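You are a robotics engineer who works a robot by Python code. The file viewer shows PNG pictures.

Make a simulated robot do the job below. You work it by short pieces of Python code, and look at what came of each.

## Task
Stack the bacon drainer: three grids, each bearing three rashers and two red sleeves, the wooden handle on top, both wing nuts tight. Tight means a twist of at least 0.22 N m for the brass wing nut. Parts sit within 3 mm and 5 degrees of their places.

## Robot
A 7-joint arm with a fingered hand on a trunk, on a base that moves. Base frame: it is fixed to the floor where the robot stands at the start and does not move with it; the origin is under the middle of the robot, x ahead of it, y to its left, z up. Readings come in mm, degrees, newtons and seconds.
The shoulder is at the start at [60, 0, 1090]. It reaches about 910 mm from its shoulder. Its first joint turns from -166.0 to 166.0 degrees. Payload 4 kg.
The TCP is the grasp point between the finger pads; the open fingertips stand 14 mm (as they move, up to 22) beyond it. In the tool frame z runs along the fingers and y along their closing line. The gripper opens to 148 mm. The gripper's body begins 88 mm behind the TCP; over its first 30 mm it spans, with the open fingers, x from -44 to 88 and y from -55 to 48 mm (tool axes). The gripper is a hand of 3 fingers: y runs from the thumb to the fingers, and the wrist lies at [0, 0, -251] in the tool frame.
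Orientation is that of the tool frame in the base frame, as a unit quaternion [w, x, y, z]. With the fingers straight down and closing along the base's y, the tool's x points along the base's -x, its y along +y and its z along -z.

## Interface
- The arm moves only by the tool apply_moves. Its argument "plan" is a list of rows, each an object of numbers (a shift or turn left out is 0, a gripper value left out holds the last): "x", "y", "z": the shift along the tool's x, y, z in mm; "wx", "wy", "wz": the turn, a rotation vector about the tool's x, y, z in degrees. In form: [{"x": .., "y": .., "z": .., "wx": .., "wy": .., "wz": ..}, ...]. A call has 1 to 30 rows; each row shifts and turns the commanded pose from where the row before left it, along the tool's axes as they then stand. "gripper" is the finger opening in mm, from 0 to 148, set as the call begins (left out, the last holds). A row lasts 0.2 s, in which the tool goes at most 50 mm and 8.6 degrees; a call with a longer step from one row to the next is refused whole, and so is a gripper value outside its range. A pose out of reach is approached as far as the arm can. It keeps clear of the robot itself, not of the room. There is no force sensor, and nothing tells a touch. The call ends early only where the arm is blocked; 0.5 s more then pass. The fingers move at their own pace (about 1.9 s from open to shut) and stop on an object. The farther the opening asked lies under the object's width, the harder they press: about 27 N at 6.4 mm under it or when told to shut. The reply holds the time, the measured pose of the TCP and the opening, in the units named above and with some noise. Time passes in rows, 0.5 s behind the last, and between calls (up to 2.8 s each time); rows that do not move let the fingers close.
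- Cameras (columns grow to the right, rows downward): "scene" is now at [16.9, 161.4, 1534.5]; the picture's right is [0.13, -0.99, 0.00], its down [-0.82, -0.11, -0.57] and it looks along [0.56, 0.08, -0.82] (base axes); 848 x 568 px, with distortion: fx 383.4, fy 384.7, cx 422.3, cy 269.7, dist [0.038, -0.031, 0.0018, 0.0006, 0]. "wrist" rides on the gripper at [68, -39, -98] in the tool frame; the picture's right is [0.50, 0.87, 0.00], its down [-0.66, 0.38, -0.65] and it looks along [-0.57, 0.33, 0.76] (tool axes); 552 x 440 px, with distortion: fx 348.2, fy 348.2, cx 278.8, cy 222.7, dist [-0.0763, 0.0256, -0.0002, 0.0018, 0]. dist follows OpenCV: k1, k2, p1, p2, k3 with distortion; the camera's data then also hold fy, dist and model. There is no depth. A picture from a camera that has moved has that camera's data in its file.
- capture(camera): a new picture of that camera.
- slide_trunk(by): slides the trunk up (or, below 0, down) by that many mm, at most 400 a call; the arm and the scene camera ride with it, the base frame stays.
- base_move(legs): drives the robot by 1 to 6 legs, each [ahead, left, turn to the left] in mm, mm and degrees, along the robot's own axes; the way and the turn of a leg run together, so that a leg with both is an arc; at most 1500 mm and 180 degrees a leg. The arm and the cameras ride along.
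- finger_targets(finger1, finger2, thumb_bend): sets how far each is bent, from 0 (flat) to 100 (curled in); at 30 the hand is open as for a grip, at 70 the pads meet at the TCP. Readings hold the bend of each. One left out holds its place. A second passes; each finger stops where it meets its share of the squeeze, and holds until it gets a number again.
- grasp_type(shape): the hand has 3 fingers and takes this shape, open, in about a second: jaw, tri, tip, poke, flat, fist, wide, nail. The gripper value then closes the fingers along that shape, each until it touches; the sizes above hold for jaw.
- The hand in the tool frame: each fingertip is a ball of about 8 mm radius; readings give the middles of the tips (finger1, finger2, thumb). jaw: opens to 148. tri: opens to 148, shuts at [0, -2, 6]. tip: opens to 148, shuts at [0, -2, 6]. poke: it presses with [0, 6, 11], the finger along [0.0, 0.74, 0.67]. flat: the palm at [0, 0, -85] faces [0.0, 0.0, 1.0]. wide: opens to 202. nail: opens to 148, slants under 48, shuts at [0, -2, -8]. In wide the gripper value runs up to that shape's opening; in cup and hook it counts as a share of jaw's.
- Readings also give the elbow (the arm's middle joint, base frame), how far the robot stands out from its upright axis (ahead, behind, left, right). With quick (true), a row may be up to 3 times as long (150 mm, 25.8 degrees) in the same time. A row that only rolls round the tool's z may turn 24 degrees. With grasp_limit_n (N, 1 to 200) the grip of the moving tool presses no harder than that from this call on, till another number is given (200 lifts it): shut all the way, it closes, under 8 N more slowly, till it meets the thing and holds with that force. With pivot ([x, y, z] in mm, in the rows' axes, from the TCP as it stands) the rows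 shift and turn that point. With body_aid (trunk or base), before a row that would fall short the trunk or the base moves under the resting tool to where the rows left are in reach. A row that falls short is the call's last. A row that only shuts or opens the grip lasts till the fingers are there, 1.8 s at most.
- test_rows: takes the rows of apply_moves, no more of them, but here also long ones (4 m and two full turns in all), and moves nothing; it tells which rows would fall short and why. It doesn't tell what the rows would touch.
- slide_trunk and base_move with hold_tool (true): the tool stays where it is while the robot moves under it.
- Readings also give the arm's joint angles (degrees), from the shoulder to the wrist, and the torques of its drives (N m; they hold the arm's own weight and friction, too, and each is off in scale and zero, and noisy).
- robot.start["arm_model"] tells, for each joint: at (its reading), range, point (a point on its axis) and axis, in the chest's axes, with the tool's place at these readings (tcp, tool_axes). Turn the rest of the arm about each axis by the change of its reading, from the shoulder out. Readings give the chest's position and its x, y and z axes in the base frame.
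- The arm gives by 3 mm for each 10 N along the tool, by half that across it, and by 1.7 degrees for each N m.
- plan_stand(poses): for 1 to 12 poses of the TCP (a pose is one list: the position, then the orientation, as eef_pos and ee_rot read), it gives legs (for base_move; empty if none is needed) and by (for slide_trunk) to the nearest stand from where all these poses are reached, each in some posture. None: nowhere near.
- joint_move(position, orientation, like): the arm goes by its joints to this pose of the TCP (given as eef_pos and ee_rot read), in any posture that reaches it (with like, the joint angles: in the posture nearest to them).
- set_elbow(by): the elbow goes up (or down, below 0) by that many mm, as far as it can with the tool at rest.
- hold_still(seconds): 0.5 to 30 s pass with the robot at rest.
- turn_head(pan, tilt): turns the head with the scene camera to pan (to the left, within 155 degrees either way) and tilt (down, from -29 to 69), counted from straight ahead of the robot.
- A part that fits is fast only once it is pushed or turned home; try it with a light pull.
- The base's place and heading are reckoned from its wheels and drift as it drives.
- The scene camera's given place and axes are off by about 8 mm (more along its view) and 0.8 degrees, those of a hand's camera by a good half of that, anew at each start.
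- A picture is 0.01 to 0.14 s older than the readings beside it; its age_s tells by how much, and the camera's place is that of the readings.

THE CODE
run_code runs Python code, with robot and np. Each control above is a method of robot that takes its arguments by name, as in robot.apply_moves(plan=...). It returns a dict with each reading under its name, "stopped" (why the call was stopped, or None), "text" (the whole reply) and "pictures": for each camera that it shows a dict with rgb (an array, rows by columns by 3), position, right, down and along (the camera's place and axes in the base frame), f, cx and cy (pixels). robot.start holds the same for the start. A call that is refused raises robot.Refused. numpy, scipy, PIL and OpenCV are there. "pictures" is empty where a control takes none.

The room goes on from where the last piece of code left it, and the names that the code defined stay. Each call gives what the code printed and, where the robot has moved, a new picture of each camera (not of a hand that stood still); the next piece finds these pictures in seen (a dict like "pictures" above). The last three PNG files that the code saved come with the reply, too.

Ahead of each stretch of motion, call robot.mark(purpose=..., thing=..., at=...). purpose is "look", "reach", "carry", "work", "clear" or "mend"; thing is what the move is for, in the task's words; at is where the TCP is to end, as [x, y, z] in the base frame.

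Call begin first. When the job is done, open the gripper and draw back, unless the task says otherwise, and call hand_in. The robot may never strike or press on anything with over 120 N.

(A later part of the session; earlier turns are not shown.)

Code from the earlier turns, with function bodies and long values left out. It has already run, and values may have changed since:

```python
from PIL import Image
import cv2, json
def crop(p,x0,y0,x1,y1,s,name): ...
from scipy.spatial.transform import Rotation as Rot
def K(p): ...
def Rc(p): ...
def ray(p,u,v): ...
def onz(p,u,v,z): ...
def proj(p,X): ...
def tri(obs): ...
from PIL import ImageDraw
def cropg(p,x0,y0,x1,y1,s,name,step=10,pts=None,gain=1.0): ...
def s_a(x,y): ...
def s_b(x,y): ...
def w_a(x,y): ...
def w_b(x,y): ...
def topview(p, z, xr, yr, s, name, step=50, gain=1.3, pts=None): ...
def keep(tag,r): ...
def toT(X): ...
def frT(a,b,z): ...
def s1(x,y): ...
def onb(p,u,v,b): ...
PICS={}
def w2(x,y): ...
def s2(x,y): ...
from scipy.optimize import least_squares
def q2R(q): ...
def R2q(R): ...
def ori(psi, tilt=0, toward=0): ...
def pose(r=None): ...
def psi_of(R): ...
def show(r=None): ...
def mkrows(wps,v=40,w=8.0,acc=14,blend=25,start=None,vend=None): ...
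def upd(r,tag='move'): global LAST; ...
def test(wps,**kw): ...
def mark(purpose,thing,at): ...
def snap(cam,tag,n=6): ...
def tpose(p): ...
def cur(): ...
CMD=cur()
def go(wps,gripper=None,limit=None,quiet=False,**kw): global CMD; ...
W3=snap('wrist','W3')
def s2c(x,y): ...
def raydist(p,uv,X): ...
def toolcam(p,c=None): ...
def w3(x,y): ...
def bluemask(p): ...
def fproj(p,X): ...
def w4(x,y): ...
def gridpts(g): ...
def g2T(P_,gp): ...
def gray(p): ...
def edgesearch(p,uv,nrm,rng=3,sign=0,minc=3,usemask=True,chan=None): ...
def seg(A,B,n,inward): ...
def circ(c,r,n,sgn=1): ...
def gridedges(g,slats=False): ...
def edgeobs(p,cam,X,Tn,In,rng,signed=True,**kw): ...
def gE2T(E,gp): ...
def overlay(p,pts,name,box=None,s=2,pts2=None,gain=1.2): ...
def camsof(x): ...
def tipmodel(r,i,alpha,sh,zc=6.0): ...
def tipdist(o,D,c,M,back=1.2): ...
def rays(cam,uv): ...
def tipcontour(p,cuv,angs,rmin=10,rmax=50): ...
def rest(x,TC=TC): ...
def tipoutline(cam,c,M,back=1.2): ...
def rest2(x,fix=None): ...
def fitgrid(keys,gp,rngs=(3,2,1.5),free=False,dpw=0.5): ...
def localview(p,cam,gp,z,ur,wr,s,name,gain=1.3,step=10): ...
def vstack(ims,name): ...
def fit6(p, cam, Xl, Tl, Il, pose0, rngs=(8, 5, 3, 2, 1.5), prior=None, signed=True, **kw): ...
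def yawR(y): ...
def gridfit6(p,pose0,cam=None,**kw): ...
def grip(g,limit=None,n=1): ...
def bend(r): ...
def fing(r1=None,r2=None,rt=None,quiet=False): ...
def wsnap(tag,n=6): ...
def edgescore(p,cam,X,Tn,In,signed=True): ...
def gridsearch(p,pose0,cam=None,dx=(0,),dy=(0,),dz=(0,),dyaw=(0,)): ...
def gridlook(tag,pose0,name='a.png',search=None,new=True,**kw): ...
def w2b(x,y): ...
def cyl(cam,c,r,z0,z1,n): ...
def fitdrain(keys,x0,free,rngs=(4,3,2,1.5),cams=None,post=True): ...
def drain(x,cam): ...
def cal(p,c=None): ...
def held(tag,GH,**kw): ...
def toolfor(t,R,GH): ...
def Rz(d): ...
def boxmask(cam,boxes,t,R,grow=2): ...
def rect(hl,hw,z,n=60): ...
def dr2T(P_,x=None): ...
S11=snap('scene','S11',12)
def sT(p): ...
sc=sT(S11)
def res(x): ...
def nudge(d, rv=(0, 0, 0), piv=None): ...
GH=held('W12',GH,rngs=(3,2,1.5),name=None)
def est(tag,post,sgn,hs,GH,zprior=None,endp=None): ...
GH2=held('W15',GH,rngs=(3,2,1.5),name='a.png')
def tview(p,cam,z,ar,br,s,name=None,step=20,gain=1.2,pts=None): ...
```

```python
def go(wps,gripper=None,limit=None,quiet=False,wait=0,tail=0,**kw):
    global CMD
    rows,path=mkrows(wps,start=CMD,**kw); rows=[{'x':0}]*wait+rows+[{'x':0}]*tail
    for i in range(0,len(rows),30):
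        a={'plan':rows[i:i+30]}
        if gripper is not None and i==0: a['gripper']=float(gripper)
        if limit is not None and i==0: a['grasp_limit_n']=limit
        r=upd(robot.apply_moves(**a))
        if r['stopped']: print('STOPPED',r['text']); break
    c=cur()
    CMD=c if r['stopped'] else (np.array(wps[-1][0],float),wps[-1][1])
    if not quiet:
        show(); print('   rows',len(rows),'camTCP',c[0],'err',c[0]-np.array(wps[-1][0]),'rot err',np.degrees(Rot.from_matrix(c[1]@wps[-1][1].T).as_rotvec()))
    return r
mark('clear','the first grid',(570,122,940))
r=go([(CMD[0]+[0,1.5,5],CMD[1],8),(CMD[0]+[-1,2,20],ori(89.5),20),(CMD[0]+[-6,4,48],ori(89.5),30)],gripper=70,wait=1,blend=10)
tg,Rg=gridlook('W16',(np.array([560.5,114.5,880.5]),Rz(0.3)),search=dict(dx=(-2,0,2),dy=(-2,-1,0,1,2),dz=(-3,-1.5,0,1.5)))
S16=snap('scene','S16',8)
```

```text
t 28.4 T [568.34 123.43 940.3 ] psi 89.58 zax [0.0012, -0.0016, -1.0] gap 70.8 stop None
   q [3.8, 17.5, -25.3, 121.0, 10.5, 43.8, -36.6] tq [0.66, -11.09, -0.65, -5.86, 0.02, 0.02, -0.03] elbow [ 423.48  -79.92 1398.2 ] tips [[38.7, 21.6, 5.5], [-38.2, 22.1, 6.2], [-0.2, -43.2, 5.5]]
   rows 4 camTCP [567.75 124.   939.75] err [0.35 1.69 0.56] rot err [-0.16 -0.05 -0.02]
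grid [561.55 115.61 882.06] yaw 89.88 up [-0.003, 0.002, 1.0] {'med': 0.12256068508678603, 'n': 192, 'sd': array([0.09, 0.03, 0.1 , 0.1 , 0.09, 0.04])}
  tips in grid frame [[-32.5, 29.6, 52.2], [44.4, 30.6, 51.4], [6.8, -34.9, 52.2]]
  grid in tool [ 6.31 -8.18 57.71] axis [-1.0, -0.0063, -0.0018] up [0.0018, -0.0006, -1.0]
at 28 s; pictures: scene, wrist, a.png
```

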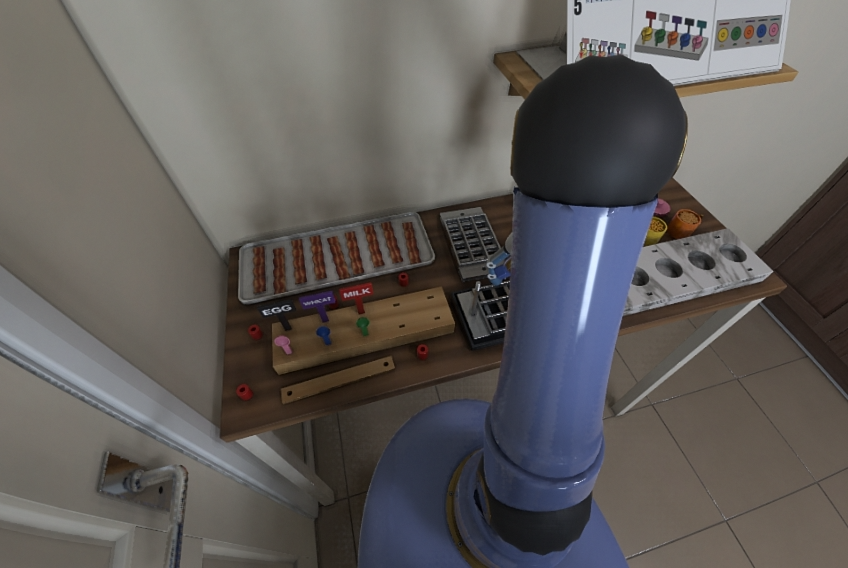

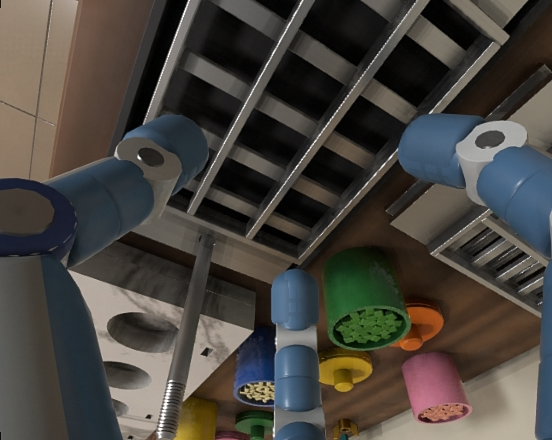

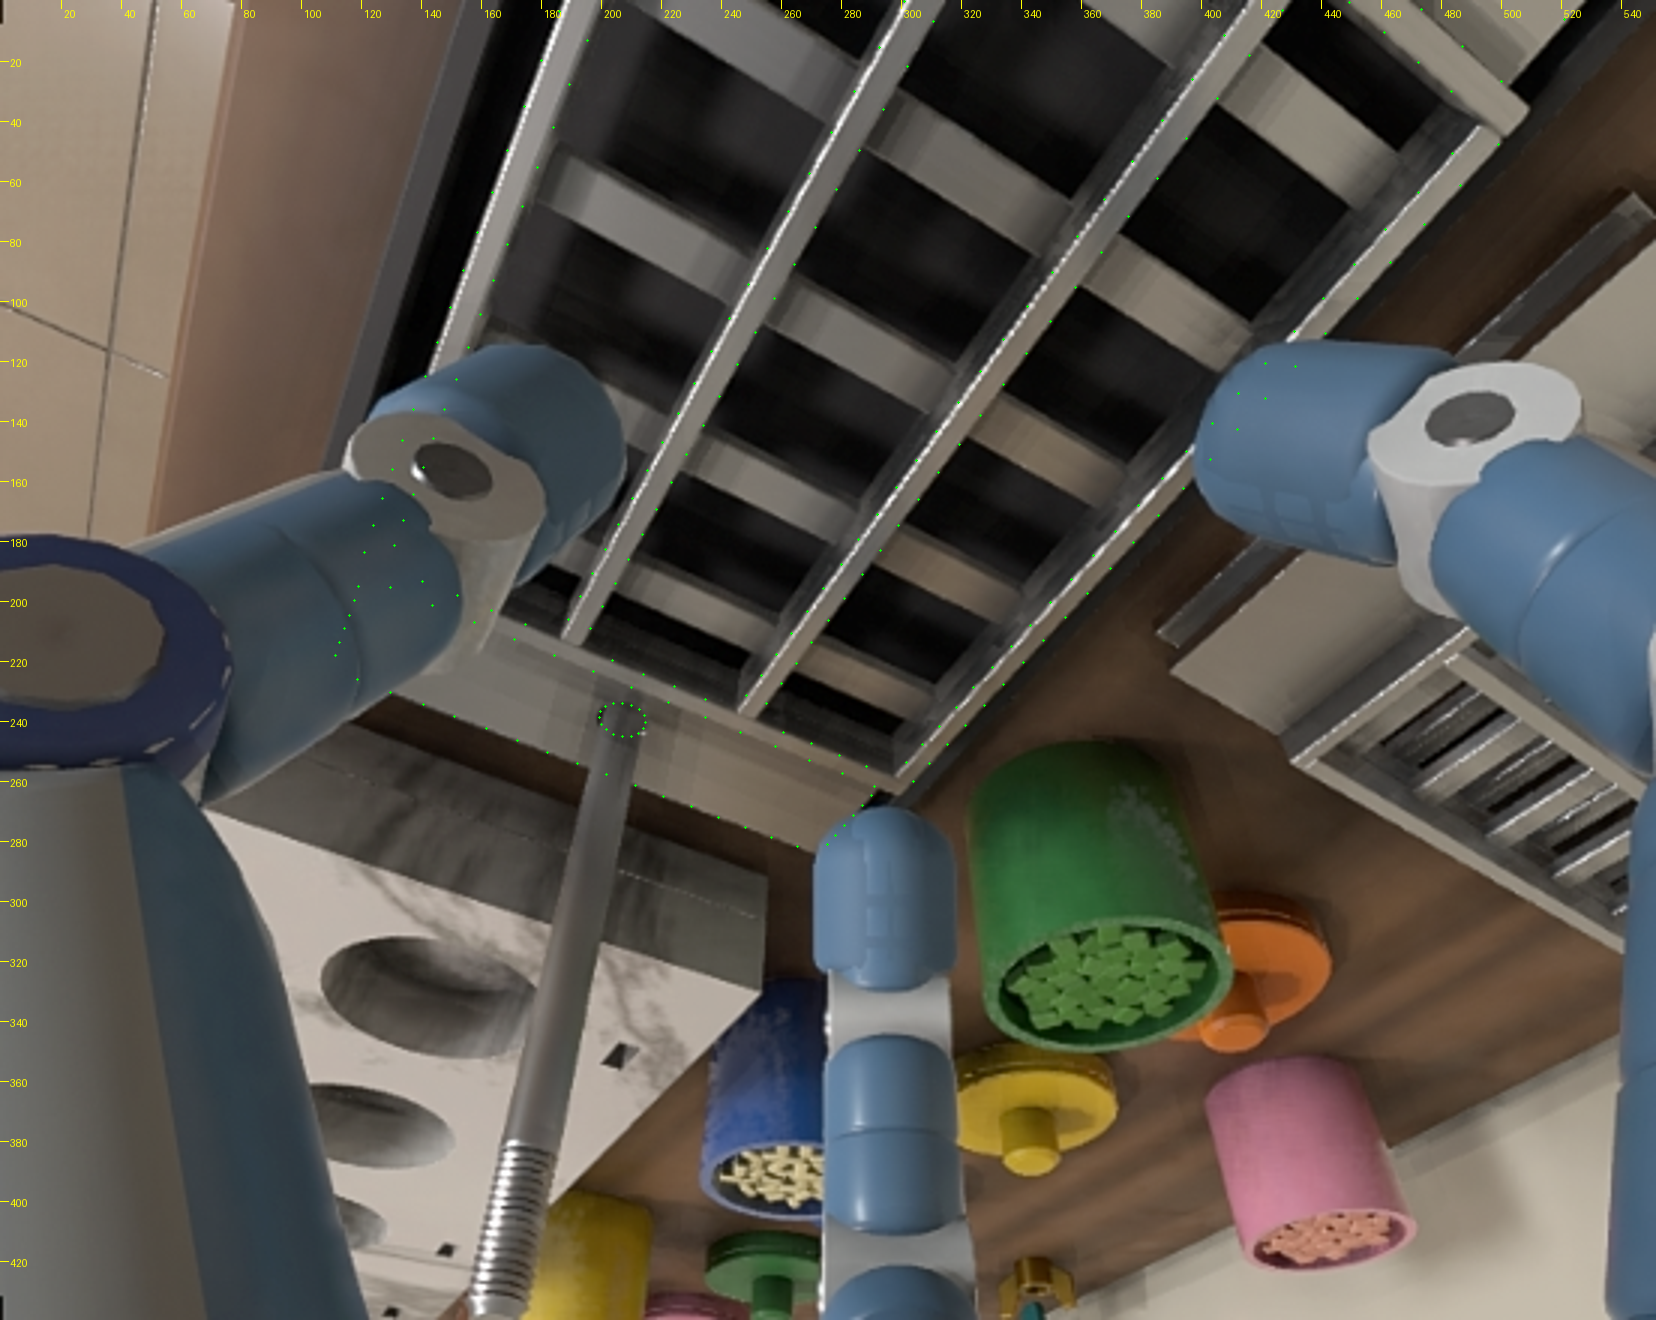

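```python
G1F=np.array([561.0,114.8,881.3])
mark('reach','the first rasher',(400,346,876))
r=go([((505,225,952),ori(55)),((404,338,935),ori(8)),((400,346,912),ori(4.5),20)],gripper=59,blend=25)
W17=wsnap('W17')
tview(W17,cal(W17),865,(290,460),(260,450),6,'a.png',10)
```

```text
t 31.3 T [401.29 346.62 913.1 ] psi 4.64 zax [0.0039, -0.0007, -1.0] gap 58.3 stop None
   q [-0.4, 44.9, 0.0, 76.6, -0.2, 58.6, -85.3] tq [0.81, -20.76, 0.46, -6.5, 0.09, -0.06, 0.01] elbow [ 403.08   52.12 1304.9 ] tips [[31.9, 18.3, 6.3], [-32.0, 19.3, 5.8], [-0.1, -36.4, 6.3]]
   rows 13 camTCP [402.5  347.59 912.08] err [2.5  1.59 0.08] rot err [-0.12 -0.12 -0.15]
at 31 s; pictures: scene, wrist, a.png
```

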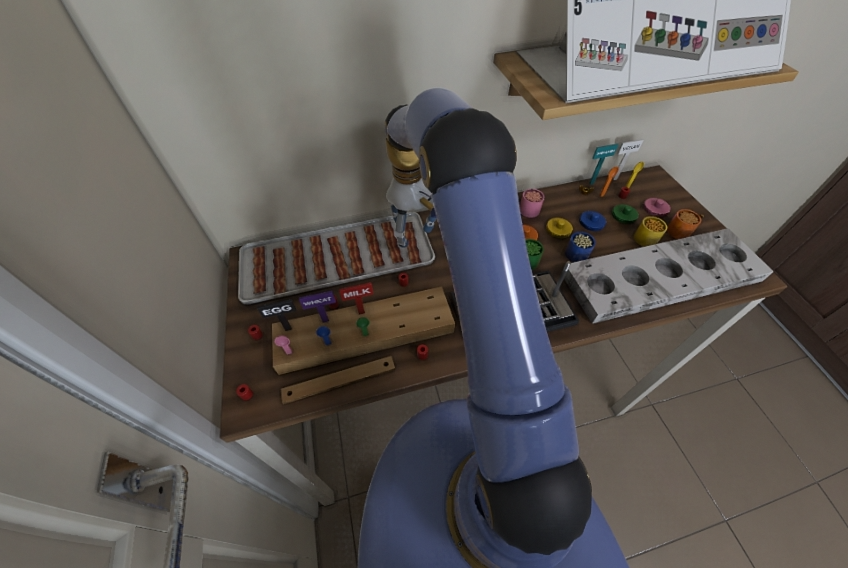

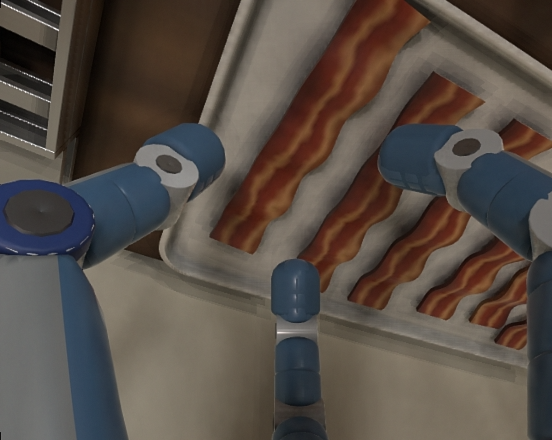

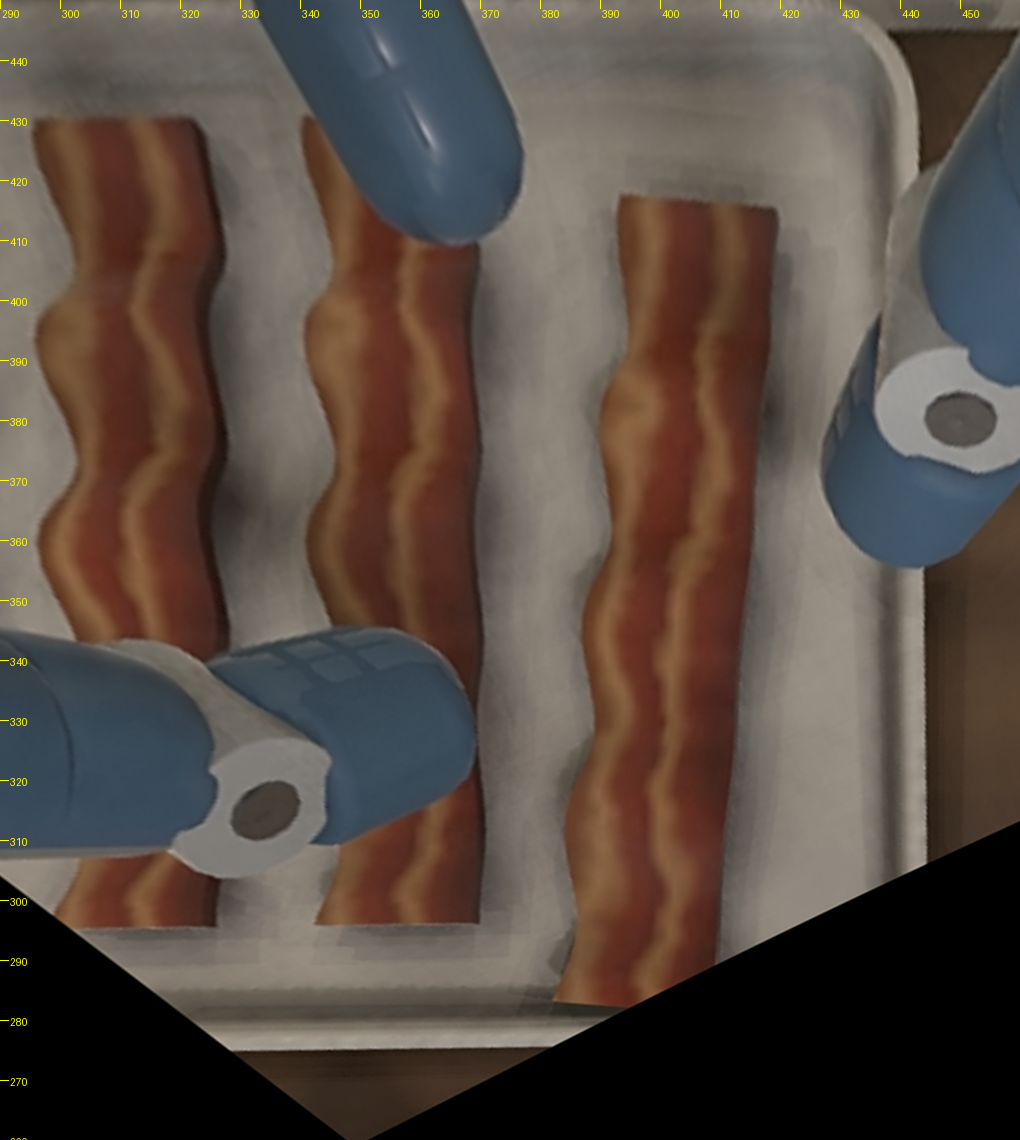

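```python
def rashE(d,cl):
    # d: L/2,W/2,A,t,lam,phase ; cl: camera in local coords; z=0 at crest top
    hl,hw,A,t,lam,ph=d; u=np.linspace(-hl+2,hl-2,48); k=2*np.pi/lam
    z=A*(np.cos(k*u+ph)-1); dz=-A*k*np.sin(k*u+ph); E=[]
    for s in(-1,1):
        near=s*cl[1]>12; zz=z-(t*np.sqrt(1+dz**2) if near else 0)
        E.append(np.c_[u,np.full_like(u,s*hw),zz,np.ones_like(u),0*u,dz,0*u,np.full_like(u,-s),0*u])
        ze=A*(np.cos(k*s*hl+ph)-1)-(t if s*cl[0]>65 else 0)
        E.append(seg((s*hl,-hw+2,ze),(s*hl,hw-2,ze),10,(-s,0,0)))
    return np.vstack(E)
def fitrash(keys,gp,d,freed=(),rngs=(4,3,2),dpw=0.9,fixz=False,quiet=False):
    cams=[cal(PICS[k]) for k in keys]; freed=list(freed); d=np.array(d,float); gp=np.array(gp,float); dp=np.zeros((len(keys),3)); z0=gp[2]
    cls=[yawR(gp[3]).T@(c['position']-gp[:3]) for c in cams]
    for rng in rngs:
        O_=[]
        for k,c,cl,q in zip(keys,cams,cls,dp):
            E=rashE(d,cl); R=yawR(gp[3]); O_.append(edgeobs(PICS[k],dict(c,position=c['position']+q),E[:,:3]@R.T+gp[:3],E[:,3:6]@R.T,E[:,6:]@R.T,rng,True,chan=(0.6,-1.0,-0.2),minc=4))
        def res(x):
            dd=d.copy(); dd[freed]=x[4:4+len(freed)]; q=x[4+len(freed):].reshape(-1,3); R=yawR(x[3])
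            return np.r_[np.concatenate([(((fproj(dict(c,position=c['position']+qq),rashE(dd,cl)[:,:3]@R.T+x[:3])-o[0])*o[1]).sum(1))[o[2]] for c,cl,qq,o in zip(cams,cls,q,O_)])/0.5,q.ravel()/(dpw if len(keys)>1 else .01),(x[2]-z0)*(100 if fixz else 0)]
        sol=least_squares(res,np.r_[gp,d[freed],dp.ravel()],loss='cauchy'); gp=sol.x[:4]; d[freed]=sol.x[4:4+len(freed)]; dp=sol.x[4+len(freed):].reshape(-1,3)
    if not quiet: print('rasher',gp,'dims',d,'dp',dp.ravel(),'med %.2f'%(np.median(np.abs(sol.fun))*.5),len(sol.fun),'sd',np.sqrt(np.diag(np.linalg.inv(sol.jac.T@sol.jac)))[:4+len(freed)])
    return gp,d,[dict(c,position=c['position']+q) for c,q in zip(cams,dp)],O_
keys=('W17','W4','W10','W9','W3','W2')
gp,RD,cs_,O_=fitrash(keys,[401.8,345.5,870,4.2],[65,12.5,2.8,2.2,32.5,0],(0,1,2,3,4,5),rngs=(6,4,3,2,1.5))
def rashpts(gp,d,c): R=yawR(gp[3]); return fproj(c,rashE(d,R.T@(c['position']-gp[:3]))[:,:3]@R.T+gp[:3])
overlay(W17,rashpts(gp,RD,cs_[0]),'a.png',(190,0,450,270),4,O_[0][0][O_[0][2]])
overlay(PICS['W4'],rashpts(gp,RD,cs_[1]),'b.png',(350,180,530,320),7,O_[1][0][O_[1][2]])
```

```text
rasher [401.58 345.15 870.4    4.78] dims [65.65 12.15  2.97  2.04 32.62  0.37] dp [-0.29 -0.33 -0.73  0.27  0.98 -0.   -0.43 -0.32  0.06  0.31 -1.77  0.02 -0.44  0.94  0.13  0.7   0.04  0.25] med 0.20 473 sd [0.86 0.94 0.93 0.06 0.37 0.11 0.06 0.22 0.2  0.04]
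at 31 s; pictures: a.png, b.png
```

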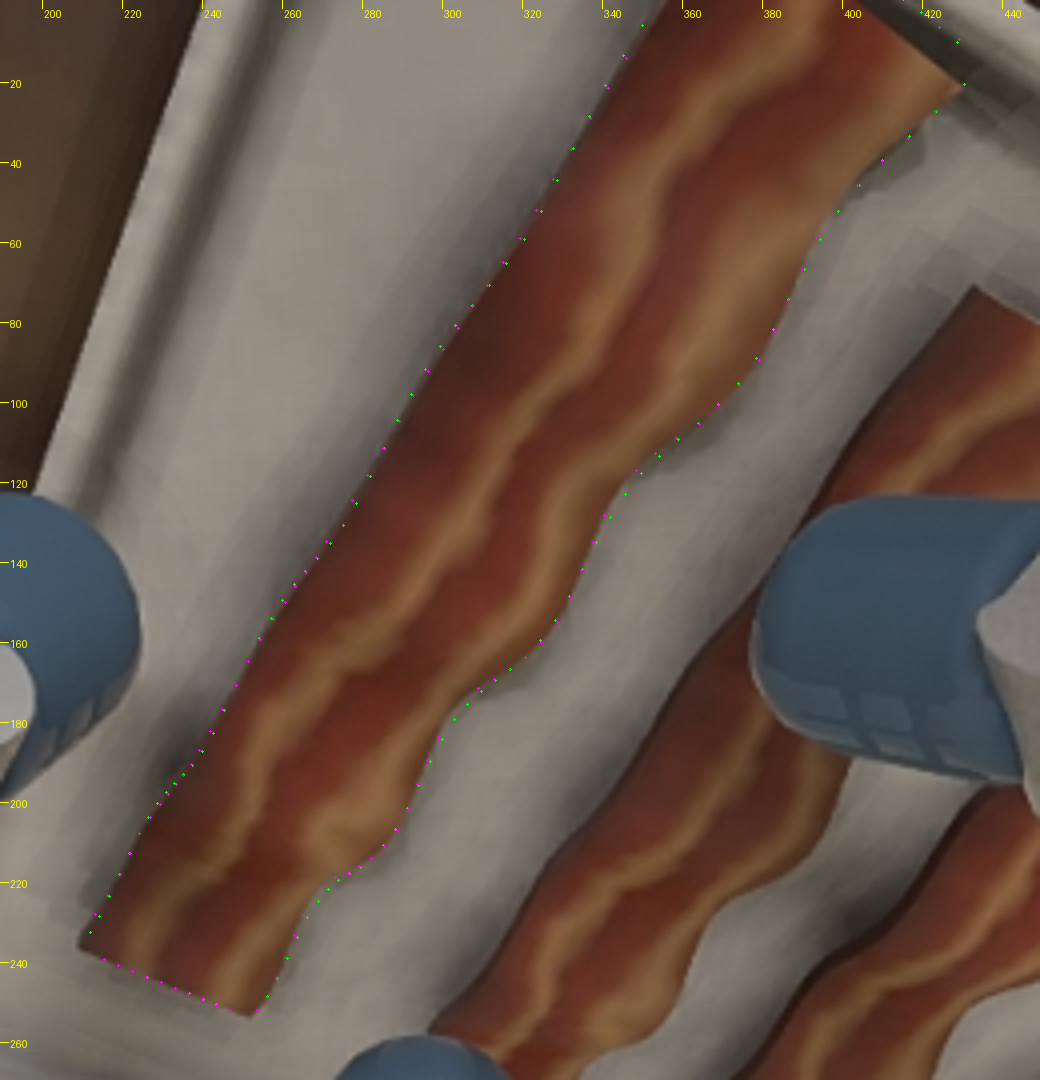

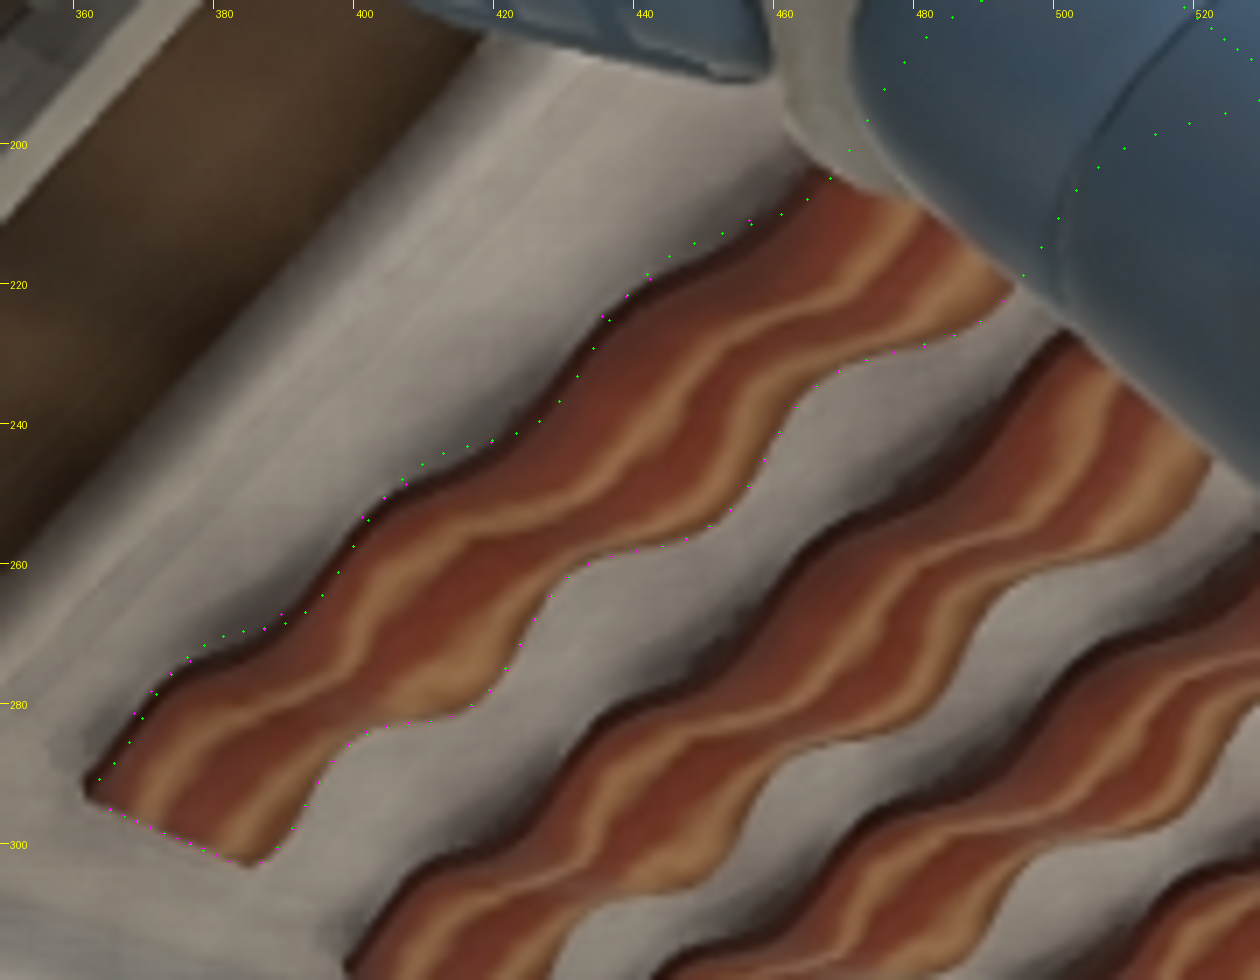

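```python
gp,RD,cs_,O_=fitrash(keys,[401.7,346.1,870.4,4.78],[64.8,12.1,3,2,32.6,0.55],(0,1,4,5),rngs=(3,2,1.5))
OFFS=np.array([1.4,0.4,0.1])    # true pose minus commanded pose, on average
def rashlook(tag,gp0,ph=None,name='a.png',zsd=1.0,rngs=(8,5,3,2,1.5),new=True):
    # rasher relative to the commanded pose: the camera is put at CMD+OFFS
    p=wsnap(tag) if new else PICS[tag]
    if new: p['tp_meas']=p['tp']; p['tp']=(CMD[0]+OFFS,p['tp'][1])
    d=RD.copy()
    if ph is not None: d[5]=ph
    g,d,c,O_=fitrash((tag,),gp0,d,(5,),rngs=rngs,fixz=True,quiet=True)
    g2,d2,c2,O2=fitrash((tag,),g,d,(5,),rngs=(2,1.5),quiet=True)
    tp,Rt=p['tp']; print('rasher',g,'ph %.2f'%d[5],'n',int(O_[0][2].sum()),'| free z',g2,'| in tool',Rt.T@(g[:3]-tp),'yaw rel %.2f'%(g[3]-psi_of(Rt)))
    if name: overlay(p,rashpts(g,d,c[0]),name,(100,0,552,340),3,O_[0][0][O_[0][2]])
    return g,d[5],g2
PICS['W17']['tp_meas']=PICS['W17']['tp']; PICS['W17']['tp']=(CMD[0]+OFFS,PICS['W17']['tp'][1])
g,ph,g2=rashlook('W17',gp,new=False)
```

```text
rasher [400.87 345.95 869.4    4.79] dims [65.67 12.24  3.    2.   32.85  0.44] dp [-0.54 -1.35  0.18  0.79  0.62  0.19 -0.75  0.09 -0.53  1.09 -2.22  0.05 -0.56  0.74 -0.01  0.44 -0.24  0.  ] med 0.20 481 sd [0.99 1.11 1.03 0.06 0.41 0.09 0.21 0.04]
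rasher [400.31 346.19 869.4    4.89] ph 0.59 n 96 | free z [400.33 346.16 869.5    4.89] | in tool [ 0.21  1.16 42.7 ] yaw rel 0.24
at 31 s; pictures: a.png
```

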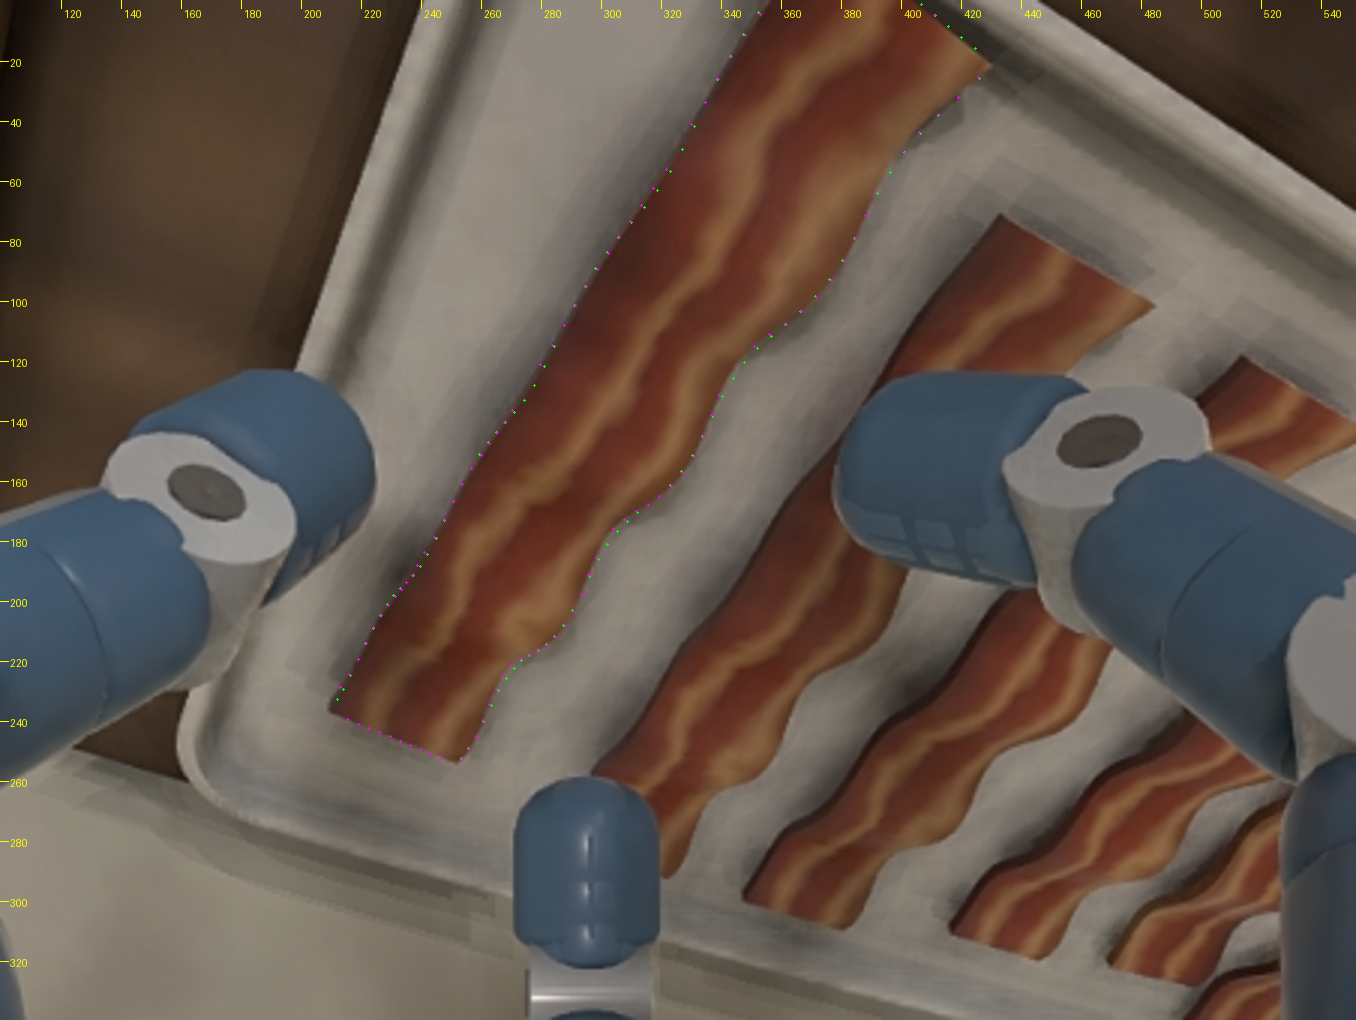

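```python
RD=np.array([65.2,12.1,3,2,32.6,0.55]); ZC=870.3
g,ph,g2=rashlook('W17',[g[0],g[1],ZC,g[3]],new=False,name=None)
def rashgrasp(g,ph,yoff=-1.7,dz=8.0,lam=32.6):
    uc=-ph/(2*np.pi)*lam; R=yawR(g[3]); return np.array(g[:3])+R@np.array([uc,-yoff,dz])-OFFS,ori(g[3])
tg,tR=rashgrasp(g,ph); print(tg)
fing(37.5,37.5,26,quiet=True)
r=go([(tg+[0,0,14],tR,20),(tg,tR,7)],blend=10,limit=6)
g,ph,g2=rashlook('W18',g,ph)
```

```text
rasher [400.58 345.74 870.3    4.9 ] ph 0.55 n 97 | free z [400.61 345.7  870.42   4.9 ] | in tool [ 0.64  0.85 41.8 ] yaw rel 0.25
[397.24 342.62 878.2 ]
t 33.3 T [398.14 344.71 880.6 ] psi 4.75 zax [0.002, -0.0004, -1.0] gap 39.9 stop None
   q [-1.7, 47.3, -1.6, 78.6, 1.3, 54.2, -85.9] tq [0.38, -20.13, 0.4, -6.28, -0.04, -0.08, -0.02] elbow [ 393.61   61.18 1292.4 ] tips [[31.9, 18.3, 6.3], [-32.0, 19.3, 5.8], [0.2, -26.2, 5.2]]
   rows 4 camTCP [399.62 345.14 879.66] err [2.38 2.52 1.46] rot err [ 0.1  -0.1   0.02]
rasher [400.55 343.62 870.3    4.72] ph 0.45 n 69 | free z [400.48 343.84 870.1    4.71] | in tool [-0.74 -1.84  8.  ] yaw rel -0.16
at 33 s; pictures: scene, wrist, a.png
```

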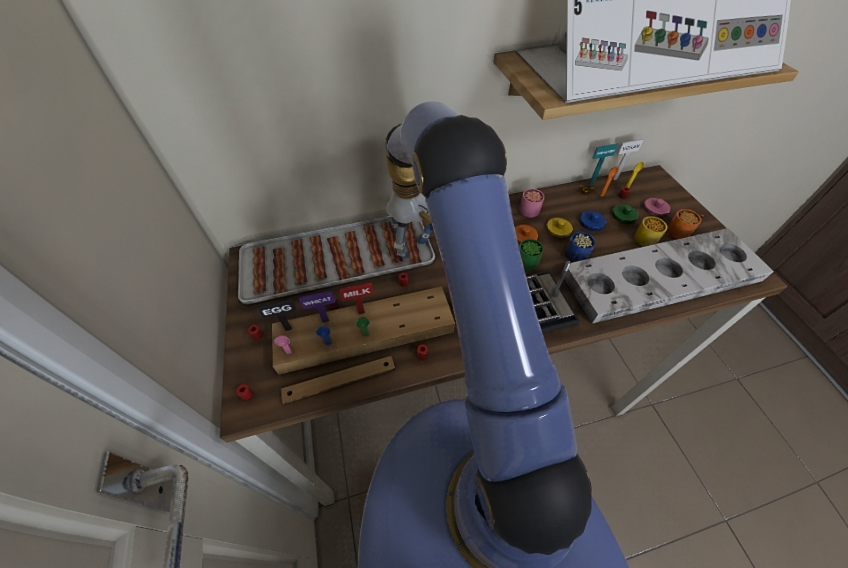

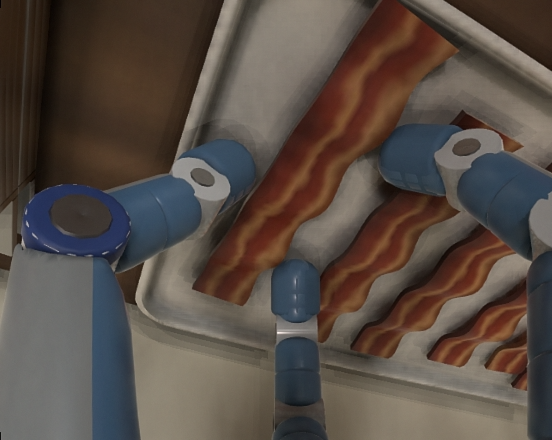

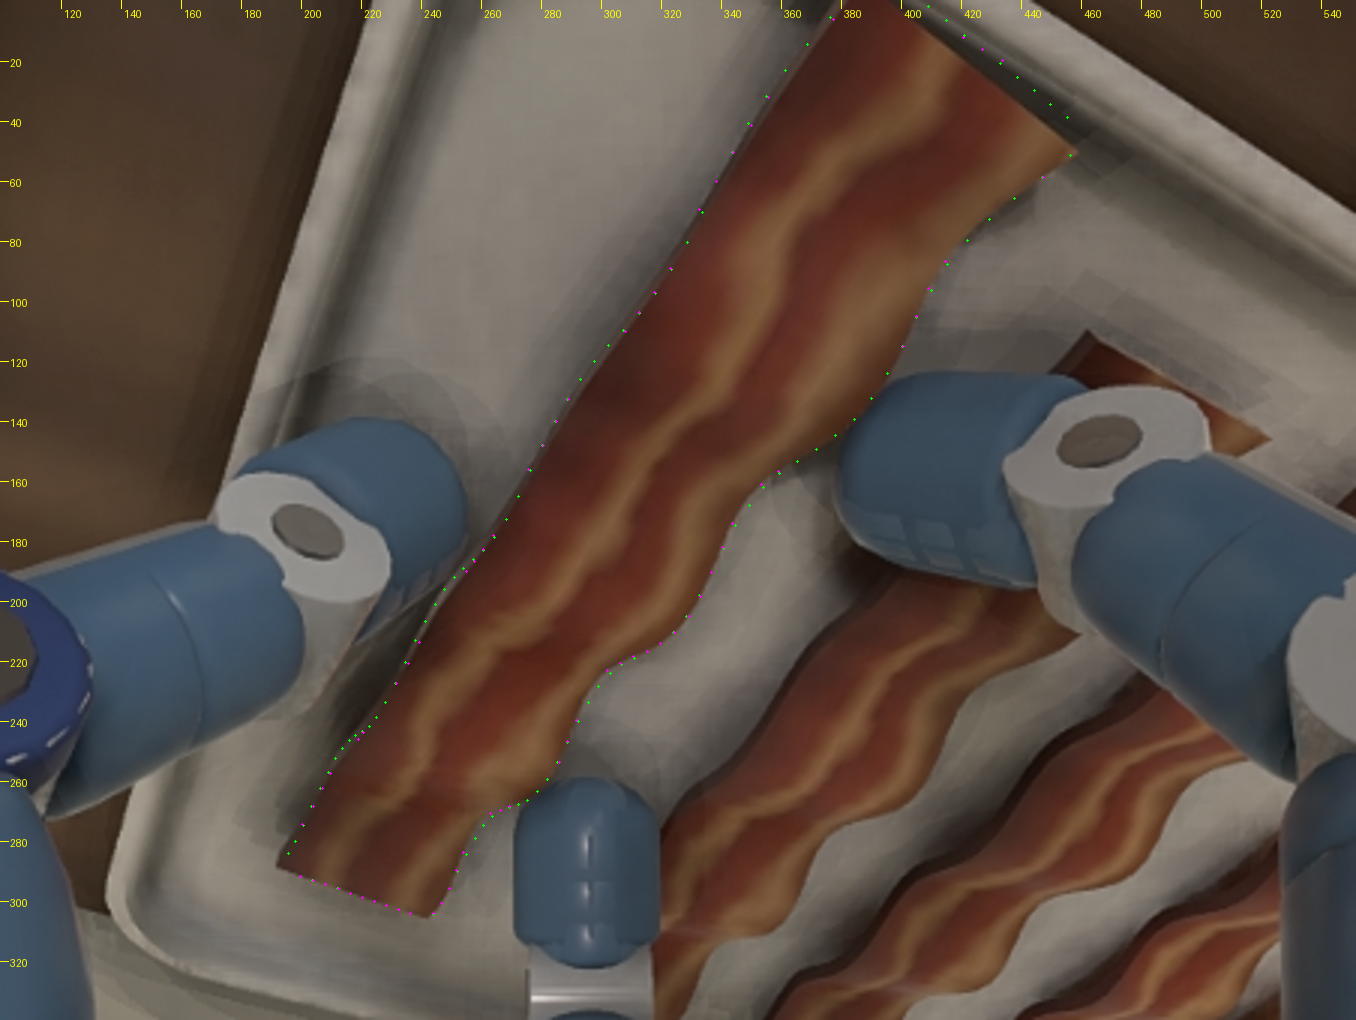

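```python
import inspect
def rashE(d,cl):
    hl,hw,A,t,lam,ph=d; u=np.linspace(-hl+2,hl-2,48); k=2*np.pi/lam
    z=A*(np.cos(k*u+ph)-1); dz=-A*k*np.sin(k*u+ph); E=[]
    for s in(-1,1):
        E.append(np.c_[u,np.full_like(u,s*hw),z,np.ones_like(u),0*u,dz,0*u,np.full_like(u,-s),0*u])
        ze=A*(np.cos(k*s*hl+ph)-1)
        E.append(seg((s*hl,-hw+2,ze),(s*hl,hw-2,ze),12,(-s,0,0)))
    return np.vstack(E)
CH=(1,-0.5,-0.5)
def fitrash(keys,gp,d,freed=(),rngs=(4,3,2),dpw=0.9,fixz=False,quiet=False):
    cams=[cal(PICS[k]) for k in keys]; freed=list(freed); d=np.array(d,float); gp=np.array(gp,float); dp=np.zeros((len(keys),3)); z0=gp[2]
    for rng in rngs:
        O_=[]
        for k,c,q in zip(keys,cams,dp):
            E=rashE(d,None); R=yawR(gp[3]); O_.append(edgeobs(PICS[k],dict(c,position=c['position']+q),E[:,:3]@R.T+gp[:3],E[:,3:6]@R.T,E[:,6:]@R.T,rng,True,chan=CH,minc=4))
        def res(x):
            dd=d.copy(); dd[freed]=x[4:4+len(freed)]; q=x[4+len(freed):].reshape(-1,3); R=yawR(x[3])
            return np.r_[np.concatenate([(((fproj(dict(c,position=c['position']+qq),rashE(dd,None)[:,:3]@R.T+x[:3])-o[0])*o[1]).sum(1))[o[2]] for c,qq,o in zip(cams,q,O_)])/max(0.5,rng/4),q.ravel()/(dpw if len(keys)>1 else .01),(x[2]-z0)*(100 if fixz else 0)]
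        sol=least_squares(res,np.r_[gp,d[freed],dp.ravel()],loss='cauchy'); gp=sol.x[:4]; d[freed]=sol.x[4:4+len(freed)]; dp=sol.x[4+len(freed):].reshape(-1,3)
    if not quiet: print('rasher',gp,'dims',d,'dp',dp.ravel(),'med %.2f'%(np.median(np.abs(sol.fun))*.5),len(sol.fun),'sd',np.sqrt(np.diag(np.linalg.inv(sol.jac.T@sol.jac)))[:4+len(freed)])
    return gp,d,[dict(c,position=c['position']+q) for c,q in zip(cams,dp)],O_
gp,d,cs_,O_=fitrash(('W17','W18','W4','W10','W9','W3','W2'),[400.6,345.7,870.3,4.85],[64.5,12.1,3,2,32.6,0.55],(0,1,2,4,5),rngs=(8,5,3,2,1.5))
overlay(PICS['W18'],rashpts(gp,d,cs_[1]),'a.png',(170,0,480,320),4,O_[1][0][O_[1][2]])
```

```text
rasher [400.9  345.77 869.52   4.79] dims [65.13 12.31  3.03  2.   32.85  0.59] dp [ 0.06 -0.09 -0.53  0.27  0.86  0.12  0.22  0.18  0.08 -1.17 -0.59 -0.45  1.07 -3.11  0.3  -1.19  0.43  0.13 -0.1  -0.24  0.16] med 0.17 555 sd [0.62 0.77 0.78 0.05 0.32 0.07 0.06 0.17 0.03]
at 33 s; pictures: a.png
```

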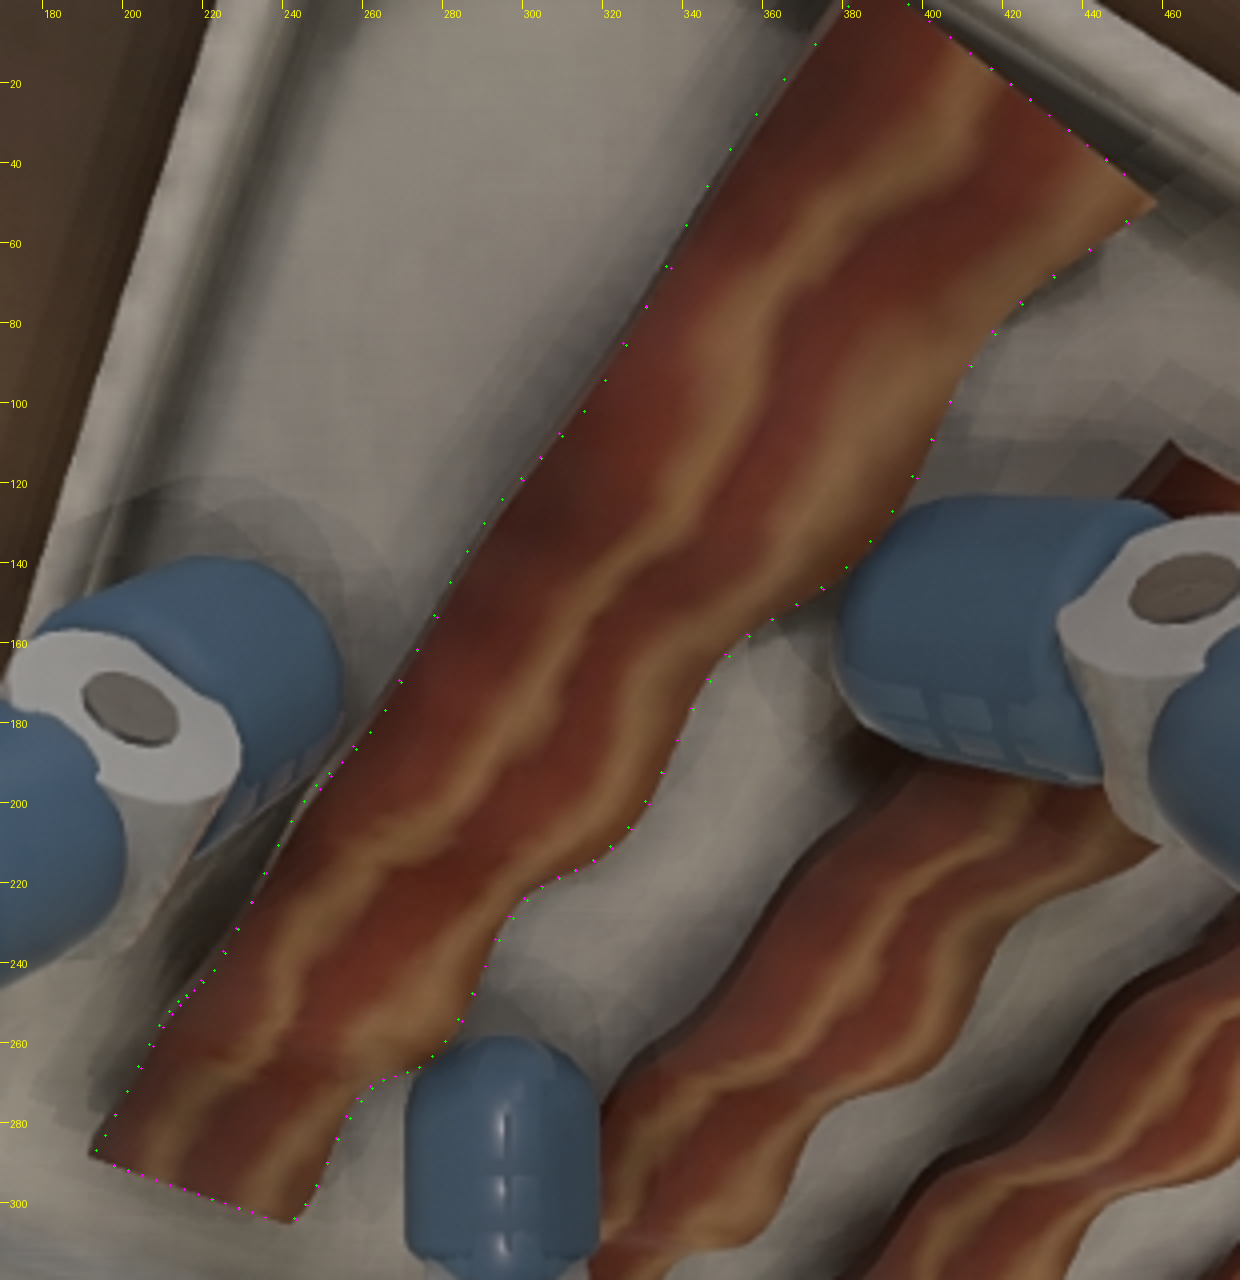

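```python
RD=np.array([65.0,12.28,3,2,32.8,0.59]); ZC=869.7
fing(None,None,14)
mark('carry','the first rasher',(558,150,906))
r=go([(CMD[0]+[0,0,12],CMD[1],10),(CMD[0]+[3,-8,34],CMD[1],25)],blend=10)
def rashheld(tag,RH,name='a.png',rngs=(8,5,3,2,1.5),ph=0.59,new=True):
    p=wsnap(tag) if new else PICS[tag]; d=RD.copy(); d[5]=ph; E=rashE(d,None); cam=toolcam(p)
    t,R,info=fit6(p,cam,E[:,:3],E[:,3:6],E[:,6:],RH,rngs=rngs,prior=np.array([5,5,2,3,3,5]),chan=CH,minc=4)
    print('rasher in tool',t,'axis',R[:,0].round(3).tolist(),'up',R[:,2].round(3).tolist(),info)
    if name: overlay(p,fproj(cam,E[:,:3]@R.T+t),name,(100,0,552,400),3)
    return t,R
RH0=(np.array([-2.5,0.5,8.5]),np.diag([-1,1,-1.]))
RH=rashheld('W19',RH0)
```

```text
t 34.6 T [398.65 343.94 880.2 ] psi 4.75 zax [0.0023, 0.0016, -1.0] gap 34.5 stop None
   q [-1.7, 47.2, -1.6, 78.6, 1.3, 54.1, -85.9] tq [0.62, -19.88, 0.89, -5.55, 0.15, -0.05, -0.07] elbow [ 393.61   61.18 1292.4 ] tips [[32.7, 20.9, 7.0], [-32.1, 20.9, 6.0], [-0.6, -17.1, 5.8]]
   bend [53.0, 53.0, 66.0] camTCP [399.7  345.12 880.23] err [2.45 2.49 2.03] rot err [ 0.15 -0.11  0.03]
t 35.7 T [400.96 336.41 912.6 ] psi 4.75 zax [0.002, -0.0004, -1.0] gap 32.1 stop None
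   q [-1.4, 43.1, -1.5, 80.1, 1.1, 56.8, -86.0] tq [0.46, -19.51, 0.27, -6.86, -0.04, 0.03, -0.01] elbow [ 400.85   47.24 1311.8 ] tips [[32.9, 18.8, 7.1], [-33.4, 19.6, 5.4], [0.1, -15.3, 4.6]]
   rows 3 camTCP [401.16 336.37 911.93] err [ 0.91  1.75 -0.27] rot err [-0.01 -0.09  0.15]
rasher in tool [-1.74  3.13  9.93] axis [-1.0, 0.01, 0.009] up [-0.007, 0.197, -0.98] {'med': 0.28123212984871127, 'n': 56, 'sd': array([0.05, 0.15, 0.38, 0.49, 0.34, 0.18])}
at 36 s; pictures: scene, wrist, a.png
```

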